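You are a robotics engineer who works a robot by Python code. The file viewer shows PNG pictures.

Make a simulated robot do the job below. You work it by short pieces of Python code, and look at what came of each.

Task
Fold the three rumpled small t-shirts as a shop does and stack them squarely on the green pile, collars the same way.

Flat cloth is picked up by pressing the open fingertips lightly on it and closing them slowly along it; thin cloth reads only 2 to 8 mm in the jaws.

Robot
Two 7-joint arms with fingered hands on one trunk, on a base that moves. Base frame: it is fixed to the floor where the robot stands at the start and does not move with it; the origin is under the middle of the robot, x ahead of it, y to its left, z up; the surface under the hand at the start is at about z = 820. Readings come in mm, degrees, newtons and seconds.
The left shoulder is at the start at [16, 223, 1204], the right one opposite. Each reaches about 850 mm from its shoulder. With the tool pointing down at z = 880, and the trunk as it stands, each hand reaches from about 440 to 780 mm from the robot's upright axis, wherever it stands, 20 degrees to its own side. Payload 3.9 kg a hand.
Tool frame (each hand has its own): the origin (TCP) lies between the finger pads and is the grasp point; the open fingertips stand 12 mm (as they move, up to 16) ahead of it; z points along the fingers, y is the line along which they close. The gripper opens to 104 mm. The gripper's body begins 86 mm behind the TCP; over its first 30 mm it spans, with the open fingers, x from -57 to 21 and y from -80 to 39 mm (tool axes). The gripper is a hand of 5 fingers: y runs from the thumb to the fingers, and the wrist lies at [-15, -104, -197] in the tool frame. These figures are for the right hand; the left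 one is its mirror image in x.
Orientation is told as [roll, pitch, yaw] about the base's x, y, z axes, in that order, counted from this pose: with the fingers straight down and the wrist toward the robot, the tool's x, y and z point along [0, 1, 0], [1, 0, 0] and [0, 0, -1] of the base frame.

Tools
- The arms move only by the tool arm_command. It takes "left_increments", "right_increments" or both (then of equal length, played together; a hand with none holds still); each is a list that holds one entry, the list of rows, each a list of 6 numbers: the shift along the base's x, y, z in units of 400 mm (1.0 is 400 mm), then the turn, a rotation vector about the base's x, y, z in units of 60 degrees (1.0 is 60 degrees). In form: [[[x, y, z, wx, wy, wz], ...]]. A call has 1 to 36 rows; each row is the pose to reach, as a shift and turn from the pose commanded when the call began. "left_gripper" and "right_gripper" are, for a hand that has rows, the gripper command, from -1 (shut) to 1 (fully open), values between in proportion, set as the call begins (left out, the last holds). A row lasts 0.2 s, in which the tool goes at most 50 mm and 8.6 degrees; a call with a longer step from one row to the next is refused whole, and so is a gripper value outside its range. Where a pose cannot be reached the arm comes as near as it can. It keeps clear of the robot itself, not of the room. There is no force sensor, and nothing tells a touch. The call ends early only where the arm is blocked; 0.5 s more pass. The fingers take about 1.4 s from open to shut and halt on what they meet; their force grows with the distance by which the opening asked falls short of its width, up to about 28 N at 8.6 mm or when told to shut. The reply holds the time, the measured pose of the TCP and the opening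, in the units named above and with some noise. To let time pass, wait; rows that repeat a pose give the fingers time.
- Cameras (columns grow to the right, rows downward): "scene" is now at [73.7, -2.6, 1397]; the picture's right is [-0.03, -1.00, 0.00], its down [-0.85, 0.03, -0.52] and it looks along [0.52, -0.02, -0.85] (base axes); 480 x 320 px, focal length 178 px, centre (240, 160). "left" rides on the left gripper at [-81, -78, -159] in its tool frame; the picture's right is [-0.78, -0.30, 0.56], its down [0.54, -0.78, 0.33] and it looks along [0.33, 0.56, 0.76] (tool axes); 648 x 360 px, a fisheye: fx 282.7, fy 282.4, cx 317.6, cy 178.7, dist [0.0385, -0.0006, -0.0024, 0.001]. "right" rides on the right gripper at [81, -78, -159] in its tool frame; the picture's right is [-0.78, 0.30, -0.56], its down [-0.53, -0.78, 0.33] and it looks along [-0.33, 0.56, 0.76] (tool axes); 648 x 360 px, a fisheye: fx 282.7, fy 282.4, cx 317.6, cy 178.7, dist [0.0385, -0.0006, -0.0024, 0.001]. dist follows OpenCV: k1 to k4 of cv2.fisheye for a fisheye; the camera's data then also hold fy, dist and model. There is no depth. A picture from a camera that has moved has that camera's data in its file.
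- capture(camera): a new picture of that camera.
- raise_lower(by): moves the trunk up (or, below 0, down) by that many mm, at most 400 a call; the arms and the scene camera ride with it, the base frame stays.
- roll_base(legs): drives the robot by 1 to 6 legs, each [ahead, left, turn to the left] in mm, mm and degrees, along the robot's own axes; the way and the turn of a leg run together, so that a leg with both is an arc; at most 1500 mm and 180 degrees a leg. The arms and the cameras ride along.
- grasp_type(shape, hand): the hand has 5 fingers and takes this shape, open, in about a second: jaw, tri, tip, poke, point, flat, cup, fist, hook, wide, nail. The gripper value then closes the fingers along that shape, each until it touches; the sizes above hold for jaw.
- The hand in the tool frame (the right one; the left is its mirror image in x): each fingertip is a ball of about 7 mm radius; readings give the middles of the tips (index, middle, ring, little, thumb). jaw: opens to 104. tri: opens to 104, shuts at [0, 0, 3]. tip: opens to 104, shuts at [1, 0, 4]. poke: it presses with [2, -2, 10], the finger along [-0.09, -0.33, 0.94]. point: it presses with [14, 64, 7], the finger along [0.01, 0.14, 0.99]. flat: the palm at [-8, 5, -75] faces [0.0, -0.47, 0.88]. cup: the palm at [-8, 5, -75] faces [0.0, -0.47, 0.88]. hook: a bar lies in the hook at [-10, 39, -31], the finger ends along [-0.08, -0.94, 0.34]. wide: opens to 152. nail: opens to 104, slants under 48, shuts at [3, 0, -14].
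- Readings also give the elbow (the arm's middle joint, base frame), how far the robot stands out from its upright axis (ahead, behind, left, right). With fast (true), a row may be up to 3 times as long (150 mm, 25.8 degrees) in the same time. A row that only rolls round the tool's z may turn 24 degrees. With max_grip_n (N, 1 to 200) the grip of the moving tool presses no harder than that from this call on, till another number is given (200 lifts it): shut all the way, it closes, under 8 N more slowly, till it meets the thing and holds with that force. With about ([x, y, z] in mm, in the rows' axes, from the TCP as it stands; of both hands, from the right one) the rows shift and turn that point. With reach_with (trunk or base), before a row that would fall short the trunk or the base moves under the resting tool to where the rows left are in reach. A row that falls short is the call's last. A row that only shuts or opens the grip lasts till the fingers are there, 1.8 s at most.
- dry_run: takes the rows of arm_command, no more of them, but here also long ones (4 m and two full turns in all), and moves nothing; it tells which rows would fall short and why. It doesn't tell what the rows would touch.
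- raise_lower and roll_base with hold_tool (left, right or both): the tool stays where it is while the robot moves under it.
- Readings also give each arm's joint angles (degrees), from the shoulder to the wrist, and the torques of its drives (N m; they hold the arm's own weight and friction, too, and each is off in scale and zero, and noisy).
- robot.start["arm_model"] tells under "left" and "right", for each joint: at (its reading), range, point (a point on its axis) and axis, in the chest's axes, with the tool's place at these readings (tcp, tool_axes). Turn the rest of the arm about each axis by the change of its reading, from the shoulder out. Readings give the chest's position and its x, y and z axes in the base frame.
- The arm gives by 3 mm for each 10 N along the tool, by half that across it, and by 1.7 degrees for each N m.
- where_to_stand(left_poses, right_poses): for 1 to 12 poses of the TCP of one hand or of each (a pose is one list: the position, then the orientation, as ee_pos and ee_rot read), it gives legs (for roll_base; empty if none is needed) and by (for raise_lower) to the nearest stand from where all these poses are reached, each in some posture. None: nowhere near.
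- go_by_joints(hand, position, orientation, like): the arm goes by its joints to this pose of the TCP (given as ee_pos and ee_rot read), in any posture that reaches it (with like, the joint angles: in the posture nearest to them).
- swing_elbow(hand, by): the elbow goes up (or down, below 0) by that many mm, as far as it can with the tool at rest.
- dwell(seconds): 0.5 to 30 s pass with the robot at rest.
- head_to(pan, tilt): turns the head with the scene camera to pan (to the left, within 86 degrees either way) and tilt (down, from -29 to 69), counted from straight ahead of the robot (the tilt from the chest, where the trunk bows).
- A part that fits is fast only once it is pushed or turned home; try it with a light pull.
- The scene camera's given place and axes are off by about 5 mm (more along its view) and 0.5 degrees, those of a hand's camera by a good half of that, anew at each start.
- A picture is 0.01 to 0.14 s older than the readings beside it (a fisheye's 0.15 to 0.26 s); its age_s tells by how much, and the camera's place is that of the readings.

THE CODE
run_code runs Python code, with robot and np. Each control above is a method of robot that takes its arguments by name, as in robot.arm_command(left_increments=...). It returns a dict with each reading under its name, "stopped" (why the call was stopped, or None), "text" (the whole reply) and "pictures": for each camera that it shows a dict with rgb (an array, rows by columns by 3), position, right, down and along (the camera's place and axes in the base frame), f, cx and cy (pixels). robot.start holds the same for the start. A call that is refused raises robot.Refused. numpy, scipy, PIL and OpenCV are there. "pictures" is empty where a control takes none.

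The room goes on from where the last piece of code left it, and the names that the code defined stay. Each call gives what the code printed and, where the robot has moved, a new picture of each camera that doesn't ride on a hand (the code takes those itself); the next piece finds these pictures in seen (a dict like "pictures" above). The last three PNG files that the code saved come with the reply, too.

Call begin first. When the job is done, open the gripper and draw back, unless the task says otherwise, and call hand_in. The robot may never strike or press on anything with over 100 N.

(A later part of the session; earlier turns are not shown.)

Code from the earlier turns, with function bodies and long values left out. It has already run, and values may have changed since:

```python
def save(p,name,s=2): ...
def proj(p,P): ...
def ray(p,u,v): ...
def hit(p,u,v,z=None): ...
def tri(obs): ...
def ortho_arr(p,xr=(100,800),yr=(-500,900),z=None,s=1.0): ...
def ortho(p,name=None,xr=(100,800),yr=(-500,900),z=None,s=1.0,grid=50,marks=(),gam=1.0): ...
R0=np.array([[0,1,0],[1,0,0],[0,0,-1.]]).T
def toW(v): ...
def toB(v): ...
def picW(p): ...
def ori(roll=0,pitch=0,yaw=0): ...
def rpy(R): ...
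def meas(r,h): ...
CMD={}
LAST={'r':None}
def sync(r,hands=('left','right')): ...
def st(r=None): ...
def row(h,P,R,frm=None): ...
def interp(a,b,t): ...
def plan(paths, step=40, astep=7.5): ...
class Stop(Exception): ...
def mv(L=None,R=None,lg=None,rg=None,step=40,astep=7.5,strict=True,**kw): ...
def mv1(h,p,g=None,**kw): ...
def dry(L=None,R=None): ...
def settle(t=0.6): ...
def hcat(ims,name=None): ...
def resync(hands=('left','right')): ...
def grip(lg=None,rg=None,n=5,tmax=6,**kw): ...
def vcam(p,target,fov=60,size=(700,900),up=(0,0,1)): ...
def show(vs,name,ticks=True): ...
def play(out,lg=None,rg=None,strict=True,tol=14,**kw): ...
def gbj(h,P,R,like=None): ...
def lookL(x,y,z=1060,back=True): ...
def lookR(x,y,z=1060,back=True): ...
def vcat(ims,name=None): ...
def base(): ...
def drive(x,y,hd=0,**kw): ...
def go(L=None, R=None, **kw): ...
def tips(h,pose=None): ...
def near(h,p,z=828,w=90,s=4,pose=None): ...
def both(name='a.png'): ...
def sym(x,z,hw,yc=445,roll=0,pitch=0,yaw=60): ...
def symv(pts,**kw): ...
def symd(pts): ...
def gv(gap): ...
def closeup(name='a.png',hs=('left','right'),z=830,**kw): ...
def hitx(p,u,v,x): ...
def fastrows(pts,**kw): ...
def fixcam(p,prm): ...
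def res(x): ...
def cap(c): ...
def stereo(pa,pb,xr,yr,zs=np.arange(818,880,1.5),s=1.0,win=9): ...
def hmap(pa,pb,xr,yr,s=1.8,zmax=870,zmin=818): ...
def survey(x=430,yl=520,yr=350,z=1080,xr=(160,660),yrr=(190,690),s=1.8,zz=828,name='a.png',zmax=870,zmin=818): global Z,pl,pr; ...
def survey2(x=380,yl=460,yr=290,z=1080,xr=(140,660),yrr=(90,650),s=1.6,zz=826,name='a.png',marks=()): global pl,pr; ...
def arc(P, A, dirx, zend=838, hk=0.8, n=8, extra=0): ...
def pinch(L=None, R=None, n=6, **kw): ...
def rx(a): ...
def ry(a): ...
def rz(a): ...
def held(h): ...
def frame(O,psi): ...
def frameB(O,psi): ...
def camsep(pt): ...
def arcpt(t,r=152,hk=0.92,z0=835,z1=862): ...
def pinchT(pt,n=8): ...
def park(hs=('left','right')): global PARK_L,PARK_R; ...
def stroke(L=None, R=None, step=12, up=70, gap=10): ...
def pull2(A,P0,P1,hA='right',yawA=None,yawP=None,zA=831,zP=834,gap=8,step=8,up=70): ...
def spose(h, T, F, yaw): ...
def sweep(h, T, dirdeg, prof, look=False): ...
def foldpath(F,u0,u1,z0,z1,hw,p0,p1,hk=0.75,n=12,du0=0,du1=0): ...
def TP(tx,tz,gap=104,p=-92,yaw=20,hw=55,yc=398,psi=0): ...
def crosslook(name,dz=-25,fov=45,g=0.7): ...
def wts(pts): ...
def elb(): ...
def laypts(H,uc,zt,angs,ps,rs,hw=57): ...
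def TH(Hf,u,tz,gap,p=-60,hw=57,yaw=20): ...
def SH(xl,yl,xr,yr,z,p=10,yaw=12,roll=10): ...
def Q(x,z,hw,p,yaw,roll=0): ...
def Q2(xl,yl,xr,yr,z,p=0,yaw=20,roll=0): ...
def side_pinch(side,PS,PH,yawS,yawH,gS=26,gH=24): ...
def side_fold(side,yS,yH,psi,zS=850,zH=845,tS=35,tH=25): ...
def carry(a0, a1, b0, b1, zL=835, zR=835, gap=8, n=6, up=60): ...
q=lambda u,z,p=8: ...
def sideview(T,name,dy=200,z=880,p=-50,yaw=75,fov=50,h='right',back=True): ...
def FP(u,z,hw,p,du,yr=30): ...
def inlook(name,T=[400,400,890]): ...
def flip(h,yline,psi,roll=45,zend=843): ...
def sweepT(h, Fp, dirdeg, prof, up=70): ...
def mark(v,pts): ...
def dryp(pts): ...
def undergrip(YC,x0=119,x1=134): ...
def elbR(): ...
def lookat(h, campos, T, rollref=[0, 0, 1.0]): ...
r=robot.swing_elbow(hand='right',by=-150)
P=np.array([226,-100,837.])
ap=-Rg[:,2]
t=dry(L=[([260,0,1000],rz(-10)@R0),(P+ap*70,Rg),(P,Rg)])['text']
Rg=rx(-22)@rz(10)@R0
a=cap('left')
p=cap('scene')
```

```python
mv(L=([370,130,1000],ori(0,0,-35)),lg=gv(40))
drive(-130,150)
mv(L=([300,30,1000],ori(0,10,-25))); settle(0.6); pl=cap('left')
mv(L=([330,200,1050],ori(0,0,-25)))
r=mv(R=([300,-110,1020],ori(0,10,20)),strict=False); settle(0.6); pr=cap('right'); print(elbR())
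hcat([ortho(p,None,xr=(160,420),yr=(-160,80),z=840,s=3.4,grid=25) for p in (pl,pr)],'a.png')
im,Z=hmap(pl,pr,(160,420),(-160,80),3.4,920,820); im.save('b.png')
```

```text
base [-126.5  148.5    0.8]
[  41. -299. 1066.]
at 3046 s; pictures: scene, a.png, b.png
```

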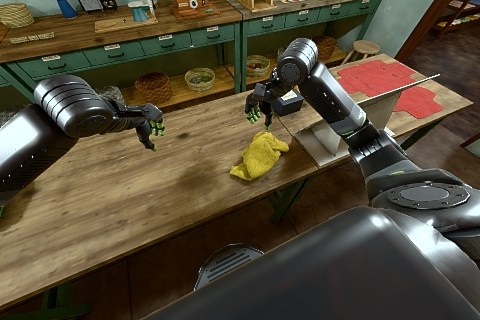

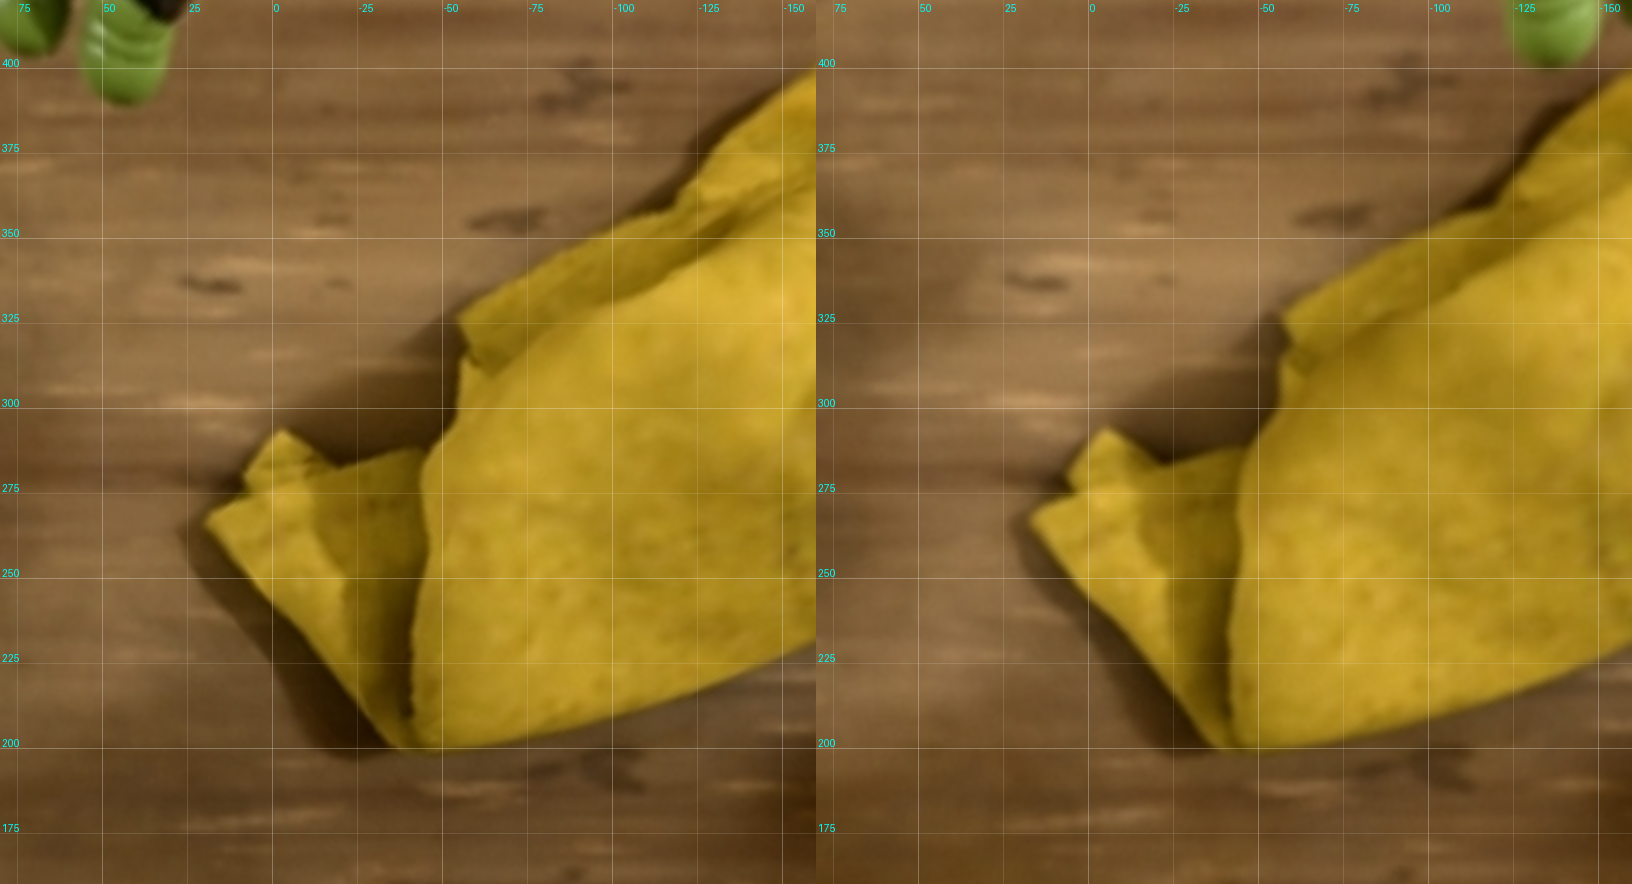

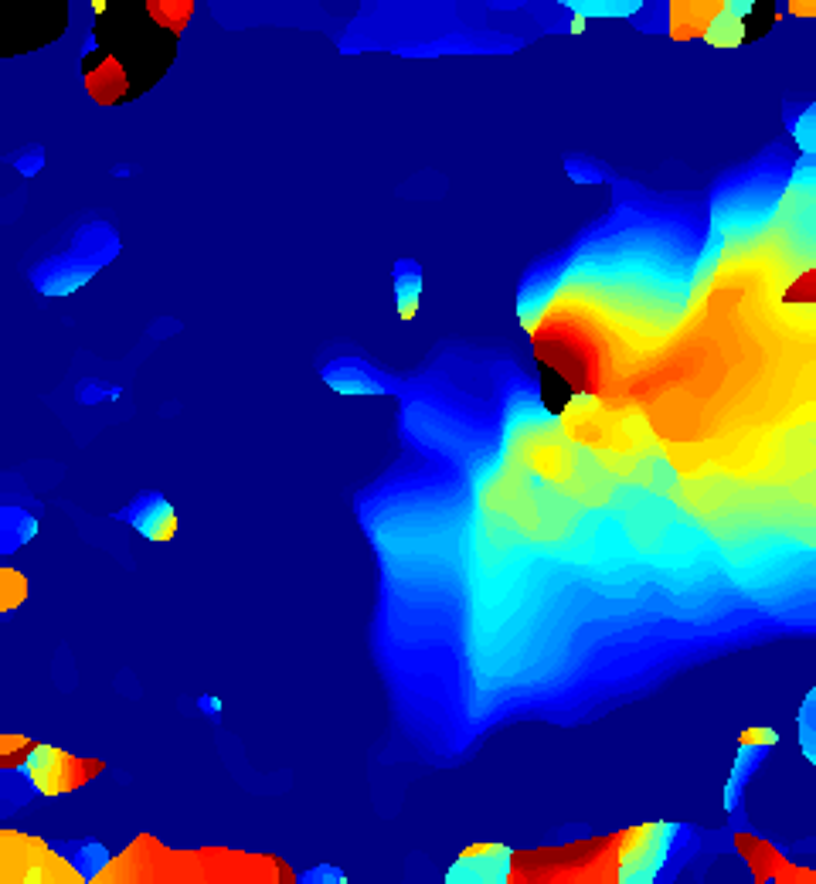

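```python
mv(R=([330,-110,1130],ori(0,-10,20)),strict=False)
Rg=ori(0,0,-10)
mv(L=([262,-12,930],Rg),lg=gv(52)); go(L=([262,-12,875],Rg)); mv(L=([262,-14,831],Rg),step=10); settle(0.5)
closeup('b.png',hs=('left',),z=830,w=100,s=4)
pinch(L=[262,-14,831],n=4); print(held('left'))
mv(L=([265,0,870],Rg),step=10); settle(0.5); print(held('left'))
closeup('a.png',hs=('left',),z=855,w=110,s=4); st()
```

```text
gaps 0.0 40.1 t 3056.6
15.5
14.2
left [2.689e+02 1.000e-01 8.709e+02] [  0.4   0.2 -10. ] gap 0.0 err [3.9 0.1 0.9] q [60.5, -3.6, -90.4, 89.8, 23.5, -86.6, 83.0] elb [ 162.  335. 1071.]
right [ 326.5 -111.  1128.8] [ 0.2 -9.8 20.1] gap 40.1 err [-3.5 -1.  -1.2] q [42.9, 48.3, -10.4, 122.3, 59.8, -94.3, 18.9] elb [  51. -312. 1087.]
base [-126.  149.] 0.8 chest [-156.  147. 1234.] t 3059.1 stopped None
at 3059 s; pictures: scene, b.png, a.png
```

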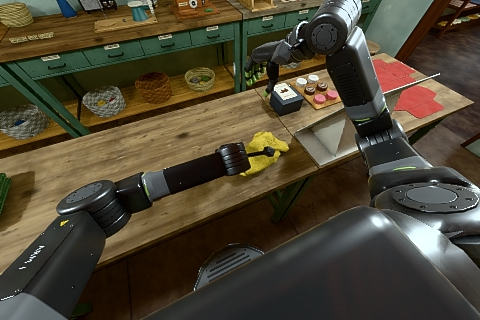

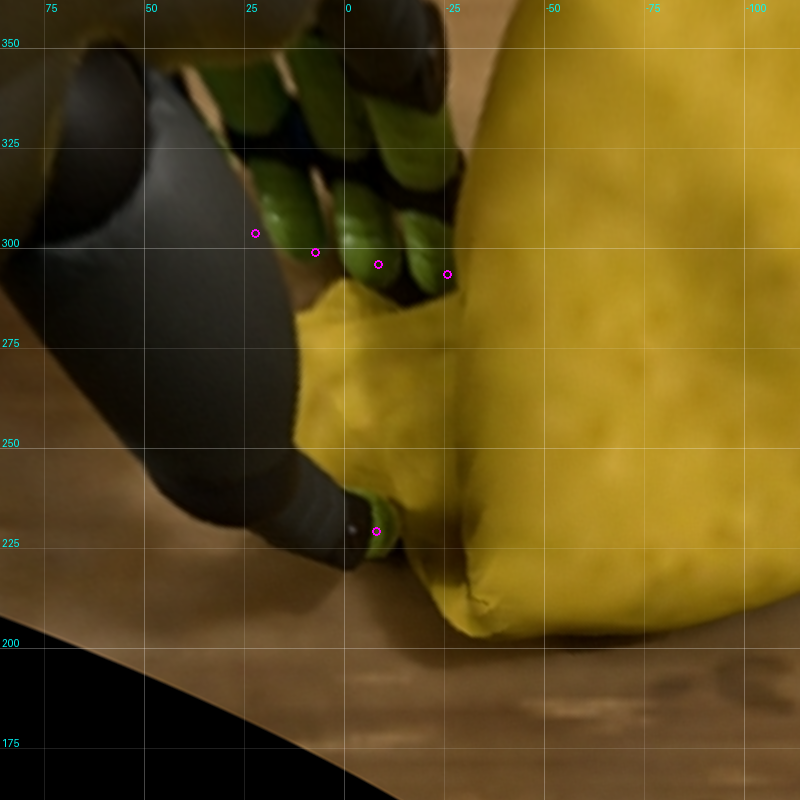

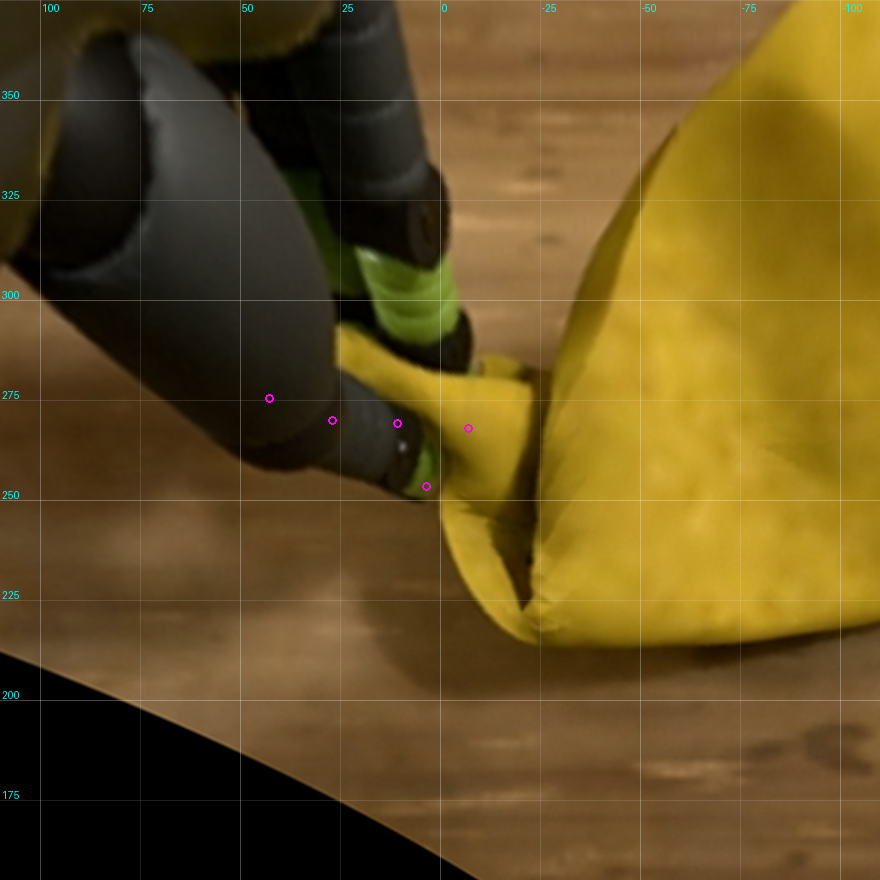

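```python
pts=[([340,60,980],ori(0,-5,-20)),([400,130,1130],ori(0,-25,-25)),([430,190,1280],ori(0,-45,-25)),([430,220,1420],ori(0,-55,-25))]
print(dry(L=pts)['text'][:120])
mv(L=pts,step=22); settle(0.8); print(held('left'))
drive(-130,380)
r=robot.head_to(pan=0,tilt=25); sync(r)
mv(R=([230,130,1130],rz(50)@ry(-70)@R0),strict=False); settle(1.5); st()
a=cap('right'); print(a['position'].round()); P=CMD['left'][0]
v=vcam(a,P+[0,0,-270],75,(900,900)); p=cap('scene'); v2=vcam(p,P+[0,0,-270],70,(700,900))
show([v,v2],'a.png')
```

```text
every row is in reach
left fingertips at the last pose, as now bent (base frame): [[417.0, 244.0, 1421.0], [424.0, 261.0
12.4
base [-131.6  382.6    0.8]
left [ 428.   448.7 1419. ] [ -0.1 -54.7 -25.2] gap 0.0 err [-1.7  0.7  0.2] q [96.9, 37.0, -57.4, 104.5, 41.0, -55.1, 49.5] elb [ 148.  789. 1281.]
right [ 229.7  128.6 1127.6] [  0.1 -70.2  49.9] gap 40.1 err [-0.3 -1.4 -2.4] q [-4.3, 16.4, 36.5, 124.3, 114.2, -66.2, -54.9] elb [-130.   54.  924.]
base [-132.  383.] 0.8 chest [-161.  379. 1235.] t 3075.2 stopped None
[  52.   42. 1104.]
at 3075 s; pictures: scene, a.png
```

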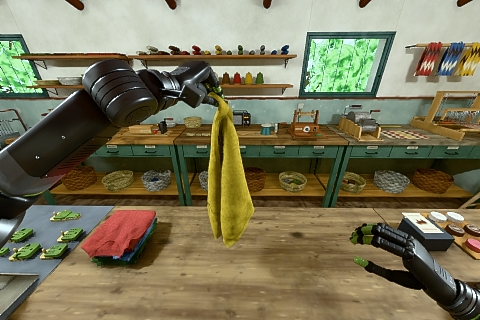

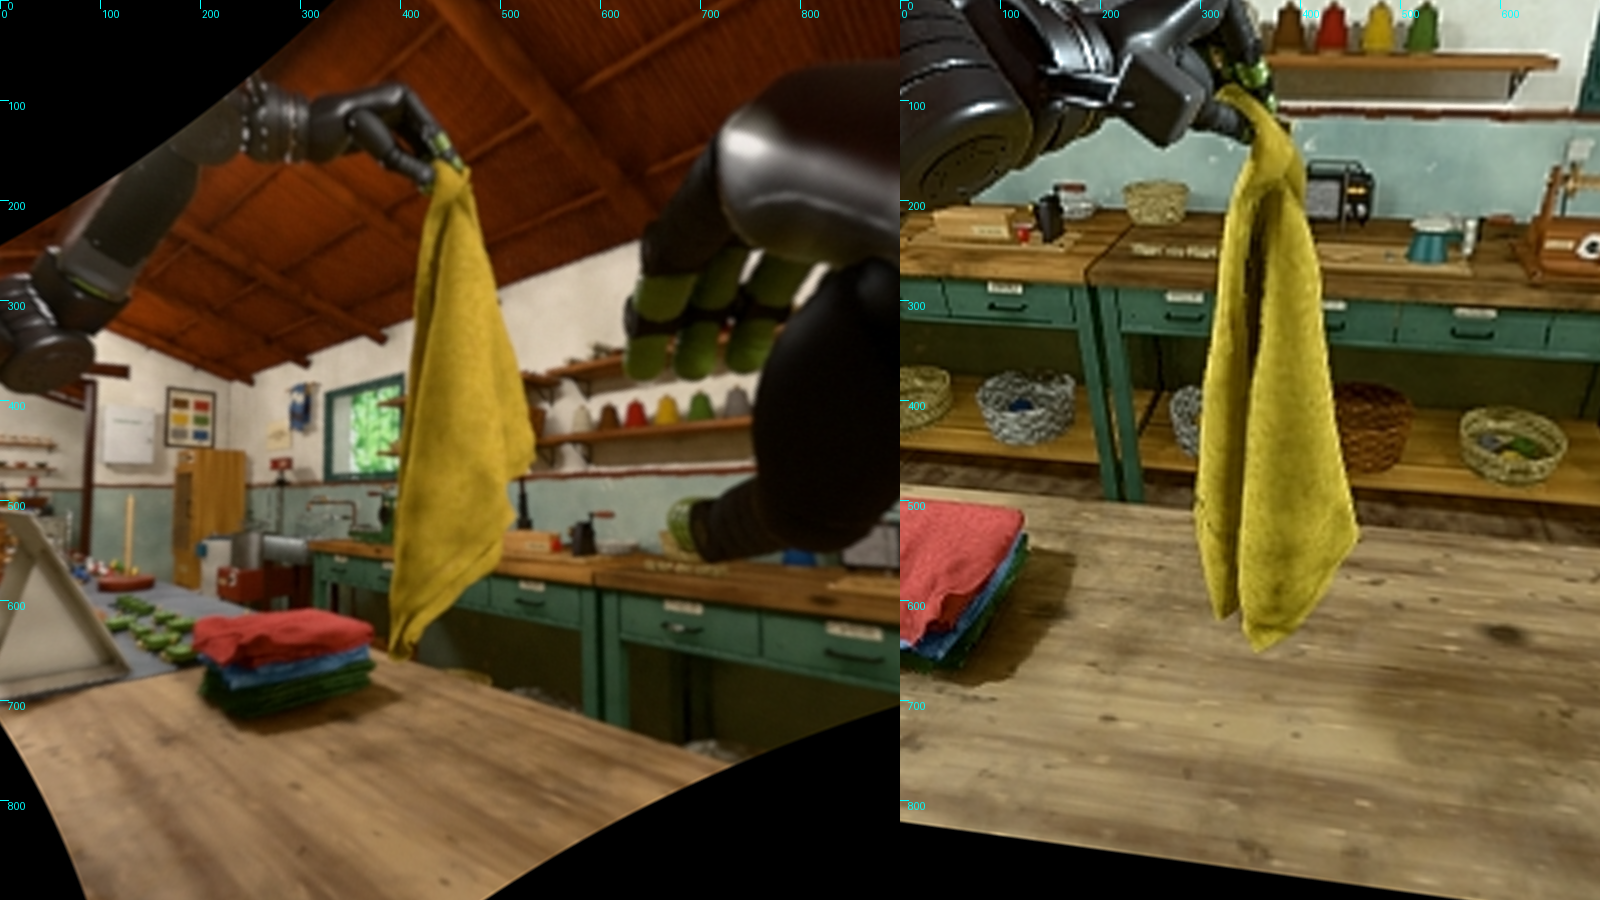

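```python
def hangview(g=0.8,dz=-260,fov=85):
    settle(1.5); a=cap('right'); P=CMD['left'][0]
    v=vcam(a,P+[0,0,dz],fov,(1000,1000)); v['rgb']=(255*(v['rgb']/255.)**g).astype(np.uint8); v['rgb']=v['rgb'][:,250:750].copy(); v['cx']-=250; return v
r=mv(R=([400,230,1230],rz(70)@ry(-60)@R0),strict=False); print(cap('right')['position'].round())
HV=[hangview()]
for yw in (20,-75):
    r=mv(L=([430,450,1420],ori(0,-55,yw)),strict=False,astep=6); HV.append(hangview())
show(HV,'a.png'); st(); print(held('left'))
```

```text
[ 262.   88. 1238.]
left [ 430.2  453.5 1420.6] [ -0.4 -55.2 -74.7] gap 0.0 err [0.2 3.5 0.6] q [89.5, 27.3, -38.7, 64.5, 123.2, -61.2, -39.4] elb [ 171.  748. 1246.]
right [ 403.7  230.9 1227.1] [  0.  -59.9  69.7] gap 40.1 err [ 3.7  0.9 -2.9] q [45.5, 25.0, -0.5, 89.3, 105.3, -70.0, -45.5] elb [ 112.   22. 1041.]
base [-132.  383.] 0.8 chest [-157.  381. 1235.] t 3088.1 stopped None
13.7
at 3088 s; pictures: scene, a.png
```

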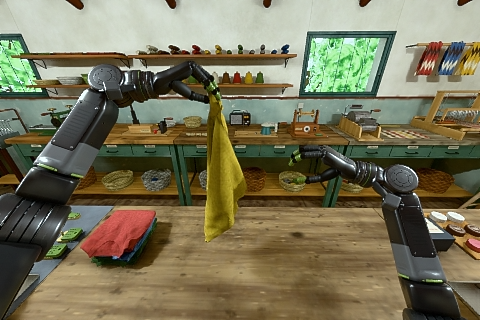

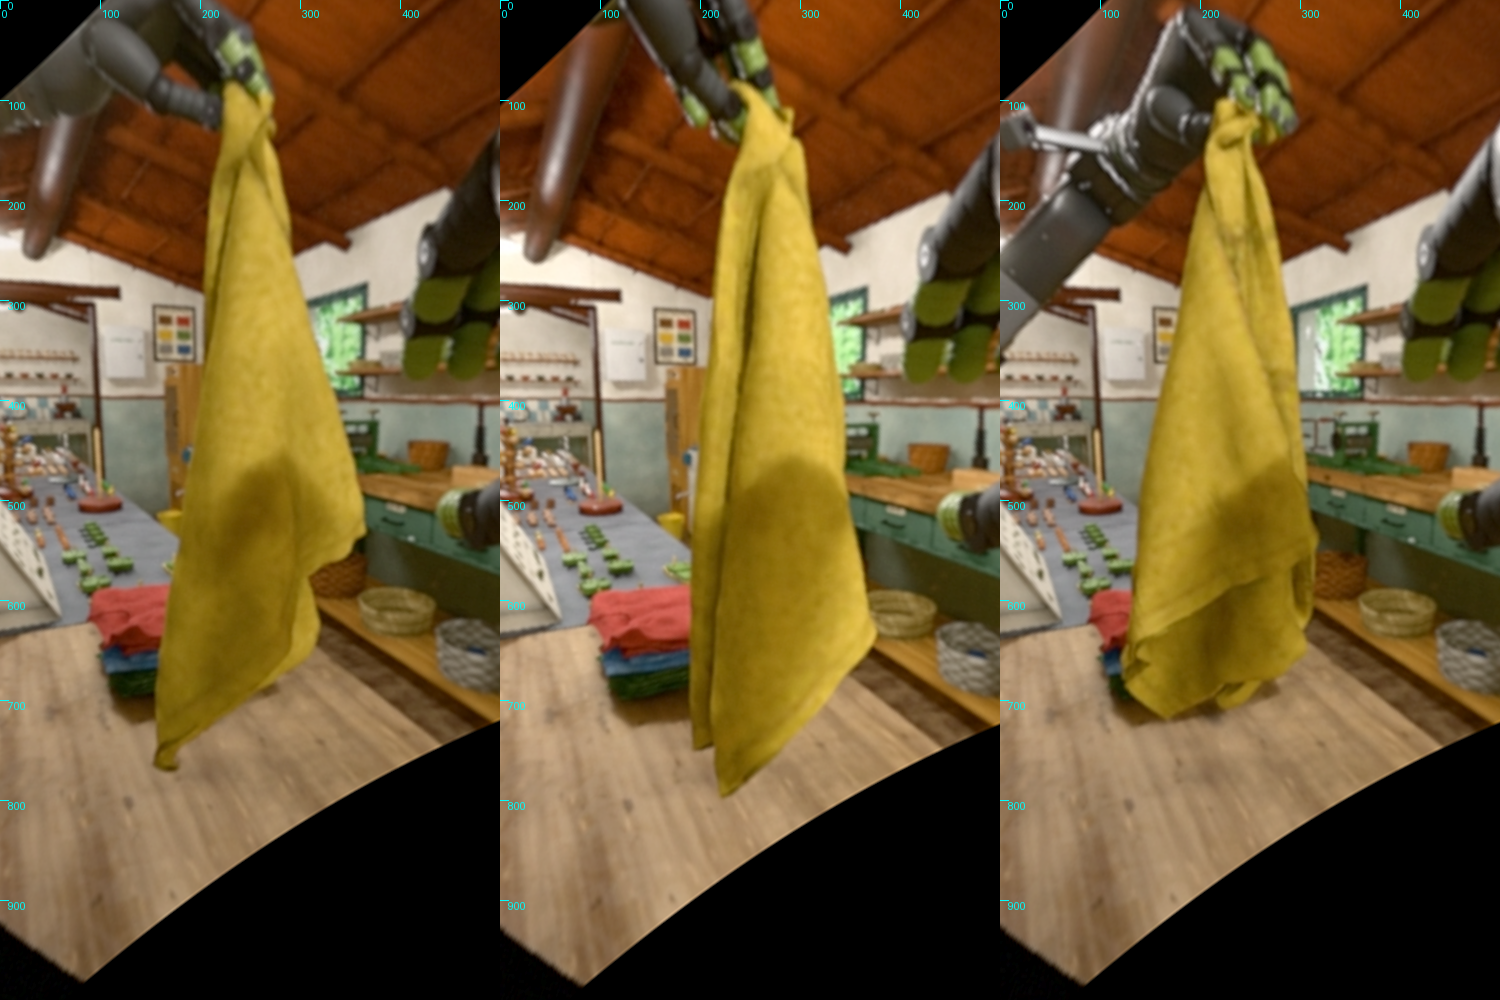

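```python
r=mv(L=([470,450,1420],ori(0,-55,15)),strict=False,astep=6)
r=mv(R=([290,300,1180],rz(25)@ry(-70)@R0),strict=False); print(cap('right')['position'].round())
HV=[hangview()]
r=mv(L=([470,450,1420],ori(0,-55,50)),strict=False,astep=6); HV.append(hangview())
p=cap('scene'); v2=vcam(p,CMD['left'][0]+[0,0,-270],70,(1000,1000)); v2['rgb']=v2['rgb'][:,250:750].copy(); HV.append(v2)
show(HV,'a.png'); st(); print(held('left'))
```

```text
[  92.  297. 1154.]
left [ 470.1  451.5 1419.6] [  0.1 -55.3  50.1] gap 0.0 err [ 0.1  1.5 -0.4] q [113.9, -7.1, -85.4, 55.0, 9.7, -113.5, 73.4] elb [ 176.  547. 1366.]
right [ 291.5  298.7 1177.2] [ -0.3 -70.3  25.4] gap 40.1 err [ 1.5 -1.3 -2.8] q [2.9, 3.2, -10.2, 143.6, 20.7, -38.6, -8.7] elb [-81. 142. 910.]
base [-132.  383.] 0.8 chest [-159.  379. 1237.] t 3098.4 stopped None
14.3
at 3099 s; pictures: scene, a.png
```

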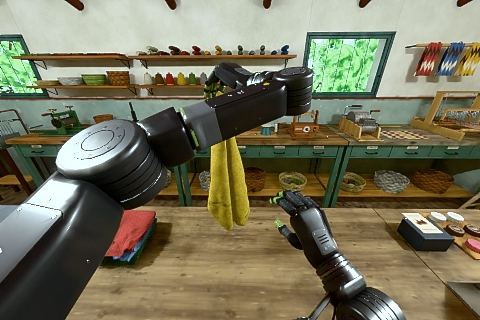

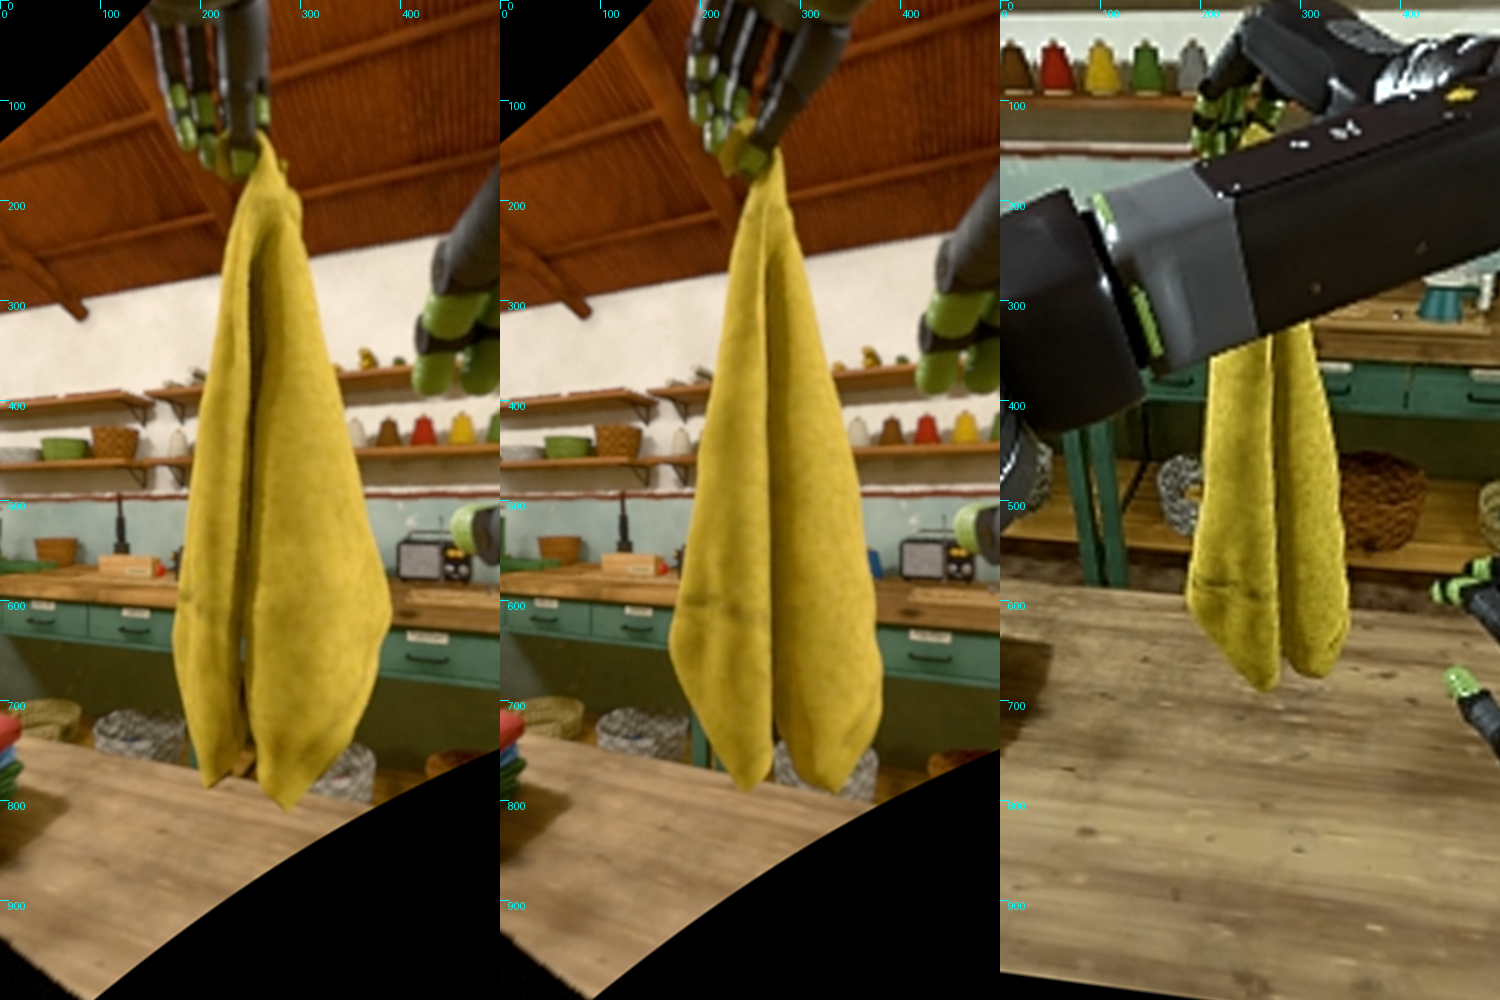

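```python
r=mv(R=([380,200,1200],rz(60)@ry(-65)@R0),strict=False)
r=mv(L=[([430,450,1420],ori(0,-55,-30)),([380,450,1420],ori(0,-55,-80)),([350,450,1420],ori(0,-50,-125))],strict=False,astep=6)
r=mv(R=([470,250,1230],rz(100)@ry(-60)@R0),strict=False); print(cap('right')['position'].round())
HV=[hangview()]; st()
r=mv(L=([330,450,1420],ori(0,-45,-155)),strict=False,astep=6); HV.append(hangview())
p=cap('scene'); v2=vcam(p,CMD['left'][0]+[0,0,-270],70,(1000,1000)); v2['rgb']=v2['rgb'][:,250:750].copy(); HV.append(v2)
show(HV,'a.png'); st(); print(held('left'))
```

```text
NOTE ['left hand out of reach, approached as far as the arm can: row 1 (row 1: joint 5, 6 at its end (1 is at the shoulder); short by 1.0 mm and 3.0 degrees)']
STOPPED:  left off by 7 mm 8 deg
NOTE ['right hand out of reach, approached as far as the arm can: row 6 (row 6: the arm is stretched; short by 12.0 mm and 3.0 degrees)']
[ 402.   54. 1234.]
left [ 357.5  451.4 1420.5] [ 1.000e-01 -5.090e+01 -1.167e+02] gap 0.0 err [ 0.5  2.1 -0.2] q [108.4, 8.0, -59.9, 12.7, 159.9, -112.6, -64.7] elb [ 185.  636. 1352.]
right [ 460.6  248.3 1226.8] [ -0.3 -60.5  96.8] gap 40.1 err [-9.4 -1.7 -3.2] q [83.1, 15.4, -21.8, 15.3, 123.2, -104.2, -81.2] elb [ 199.   78. 1219.]
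base [-132.  383.] 0.8 chest [-156.  380. 1238.] t 3114.4 stopped None
NOTE ['left hand out of reach, approached as far as the arm can: row 1 (row 1: joint 6 at its end (1 is at the shoulder); short by 3.0 mm and 5.0 degrees)']
STOPPED:  left off by 26 mm 38 deg
left [ 356.   452.1 1421. ] [   0.   -50.9 -117.1] gap 0.0 err [-0.1  0.   0.2] q [109.2, 6.6, -61.0, 9.4, 160.7, -114.6, -65.4] elb [ 183.  628. 1353.]
right [ 460.6  248.3 1226.8] [ -0.3 -60.5  96.9] gap 40.1 err [-9.4 -1.7 -3.2] q [83.0, 15.4, -21.8, 15.3, 123.2, -104.2, -81.2] elb [ 199.   78. 1219.]
base [-132.  383.] 0.8 chest [-156.  379. 1239.] t 3116.7 stopped None
13.0
at 3117 s; pictures: scene, a.png
```

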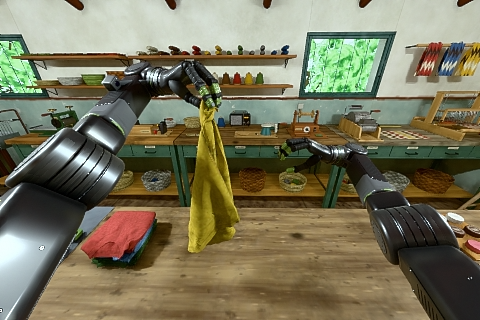

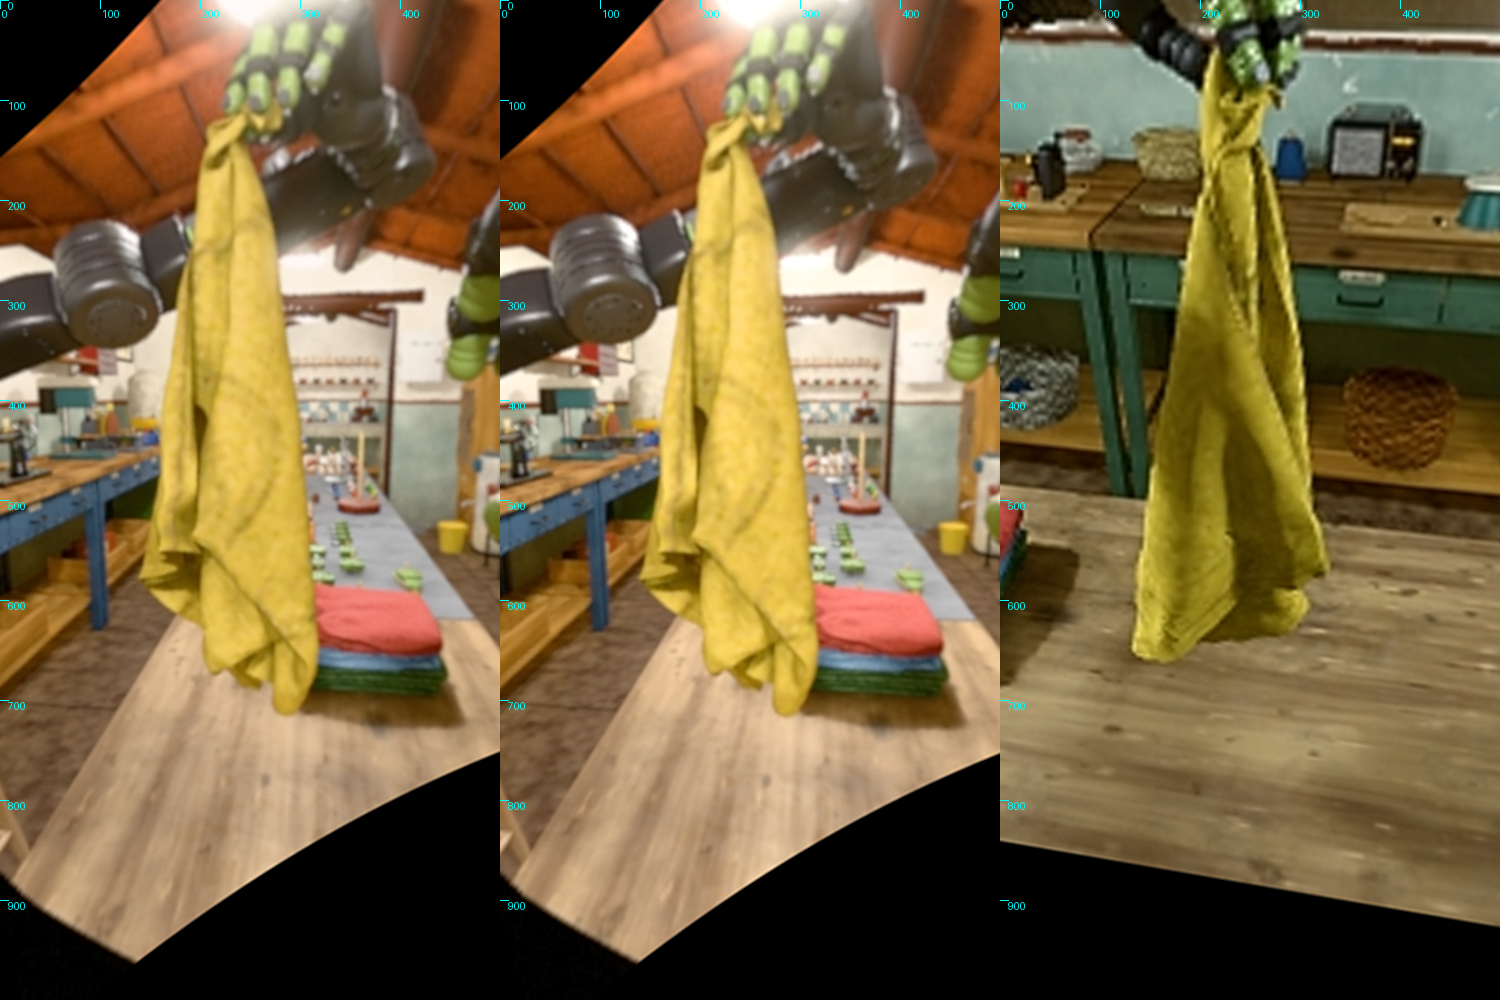

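```python
r=mv(R=([440,350,1230],rz(92)@ry(-55)@R0),strict=False); settle(1.0)
a=cap('right'); print(a['position'].round())
v=vcam(a,[360,450,1160],50,(900,1000)); show([v],'a.png'); VH=v
```

```text
[ 342.  165. 1249.]
at 3120 s; pictures: scene, a.png
```

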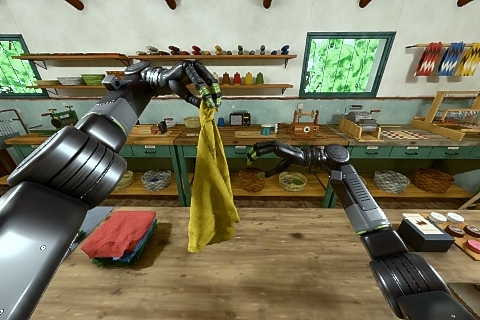

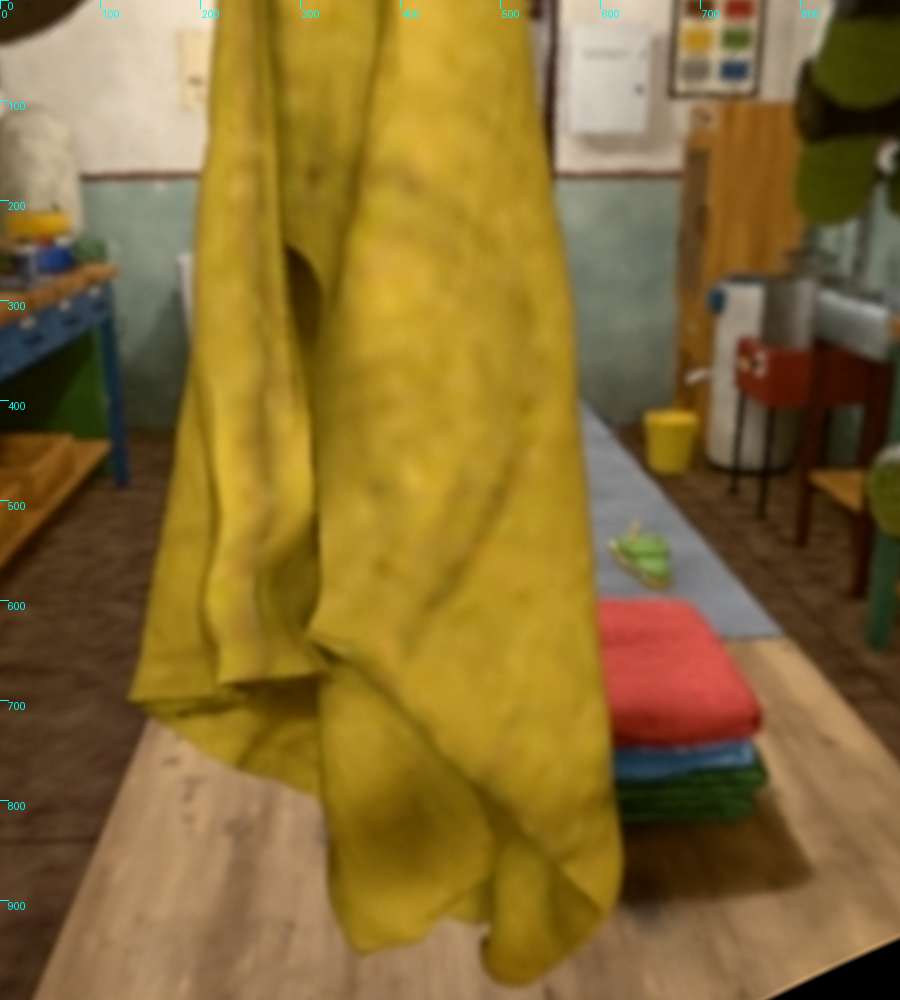

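```python
r=mv(R=[([400,230,1200],rz(60)@ry(-55)@R0),([250,40,1150],rz(10)@ry(-30)@R0)],strict=False)
r=mv(L=[([400,450,1420],ori(0,-55,-80)),([450,480,1420],ori(0,-55,-20)),([520,620,1420],ori(0,-55,45))],strict=False,astep=6); st()
r=robot.head_to(pan=0,tilt=45); sync(r)
lay=[([535,630,1335],ori(0,-55,45)),([520,570,1250],ori(0,-55,45)),([495,480,1150],ori(0,-52,45)),([465,380,1050],ori(0,-48,45)),([435,280,960],ori(0,-42,45)),([405,180,890],ori(0,-35,45))]
print(dry(L=lay)['text'][:500])
```

```text
left [ 516.6  619.7 1420.3] [  0.6 -54.7  44.8] gap 0.0 err [-3.4 -0.3  0.3] q [112.9, 19.8, -87.0, 72.2, 13.0, -99.2, 73.0] elb [ 164.  699. 1359.]
right [ 242.    32.9 1147.9] [ -2.2 -30.5   8.2] gap 40.1 err [-8.  -7.1 -2.1] q [-17.6, 58.8, 45.0, 144.0, 58.6, -66.7, 24.4] elb [-150. -131. 1080.]
base [-132.  383.] 0.8 chest [-159.  379. 1238.] t 3128.8 stopped None
left hand would fall short: row 5, 6 (row 5: joint 2 at its end (1 is at the shoulder); short by 80.0 mm and 3.0 degrees; no clear posture reaches the last pose from here; it does with the base 0.0 mm ahead and -200.0 to the left; with reach_with the robot looks for a place from which the rows are in reach)
left fingertips at the last pose, as now bent (base frame): [[401.0, 206.0, 886.0], [387.0, 221.0, 886.0], [370.0, 227.0, 888.0], [355.0, 233.0, 899.0], [386.0, 206.0, 879.0]]
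at 3130 s; pictures: scene
```

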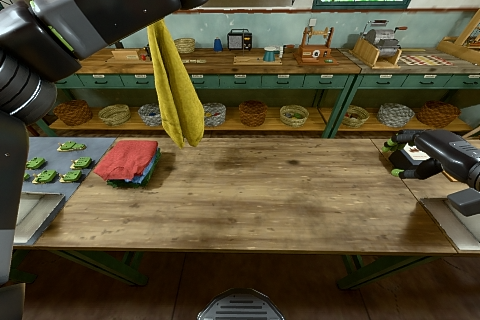

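```python
lay=[([535,620,1335],ori(0,-55,45)),([520,565,1250],ori(0,-55,45)),([495,480,1150],ori(0,-52,42)),([470,380,1050],ori(0,-48,28)),([445,280,960],ori(0,-42,8)),([425,170,885],ori(0,-30,-15))]
t=dry(L=lay)['text']; print(t[:200])
if t.startswith('every'):
    mv(L=lay,step=16); settle(0.6); print(held('left'))
    r=robot.head_to(pan=0,tilt=62); sync(r)
    r=mv(R=([330,230,1120],rz(35)@ry(-5)@R0),strict=False) if False else None
    p=cap('scene'); a=cap('left')
    hcat([ortho(p,None,xr=(200,700),yr=(100,760),z=830,s=1.4),ortho(a,None,xr=(200,700),yr=(100,760),z=830,s=1.4)],'a.png')
```

```text
every row is in reach
left fingertips at the last pose, as now bent (base frame): [[414.0, 191.0, 881.0], [420.0, 210.0, 880.0], [417.0, 228.0, 883.0], [416.0, 243.0, 894.0], [406.0, 203.0, 875.0]]
11.5
at 3146 s; pictures: scene, a.png
```

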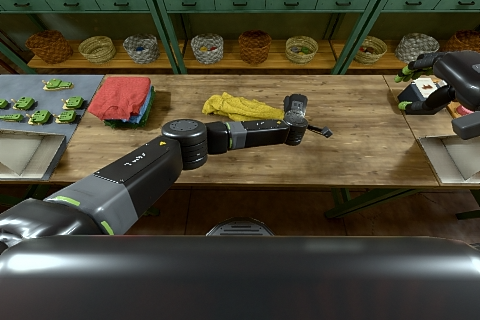

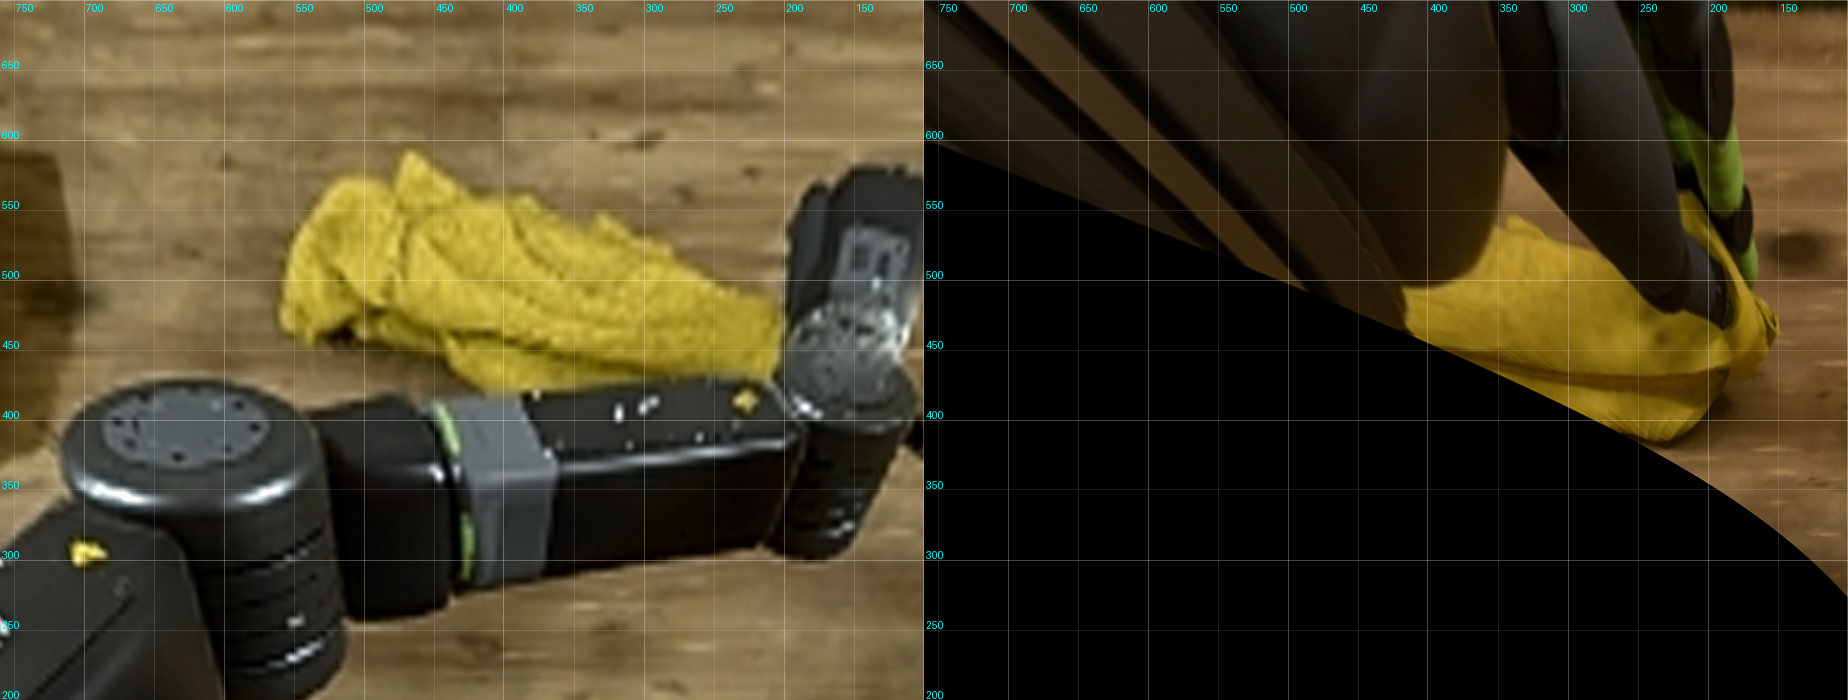

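```python
mv(L=([430,125,855],ori(0,-20,-35)),step=12); settle(0.5)
grip(gv(40),None); mv(L=([430,110,900],None),step=15); mv(L=([420,200,1020],ori(0,-10,-35)))
drive(-70,350); park()
survey(450,440,270,xr=(300,660),yrr=(60,620),s=1.5,zz=840,zmax=890)
ortho(pr,'b.png',xr=(300,660),yr=(60,620),z=840,s=2.6); ortho(pl,'c.png',xr=(300,660),yr=(60,620),z=840,s=2.6)
```

```text
gaps 41.2 40.1 t 3150.2
base [-72.7 344.8   0.9]
at 3167 s; pictures: scene, a.png, b.png, c.png
```

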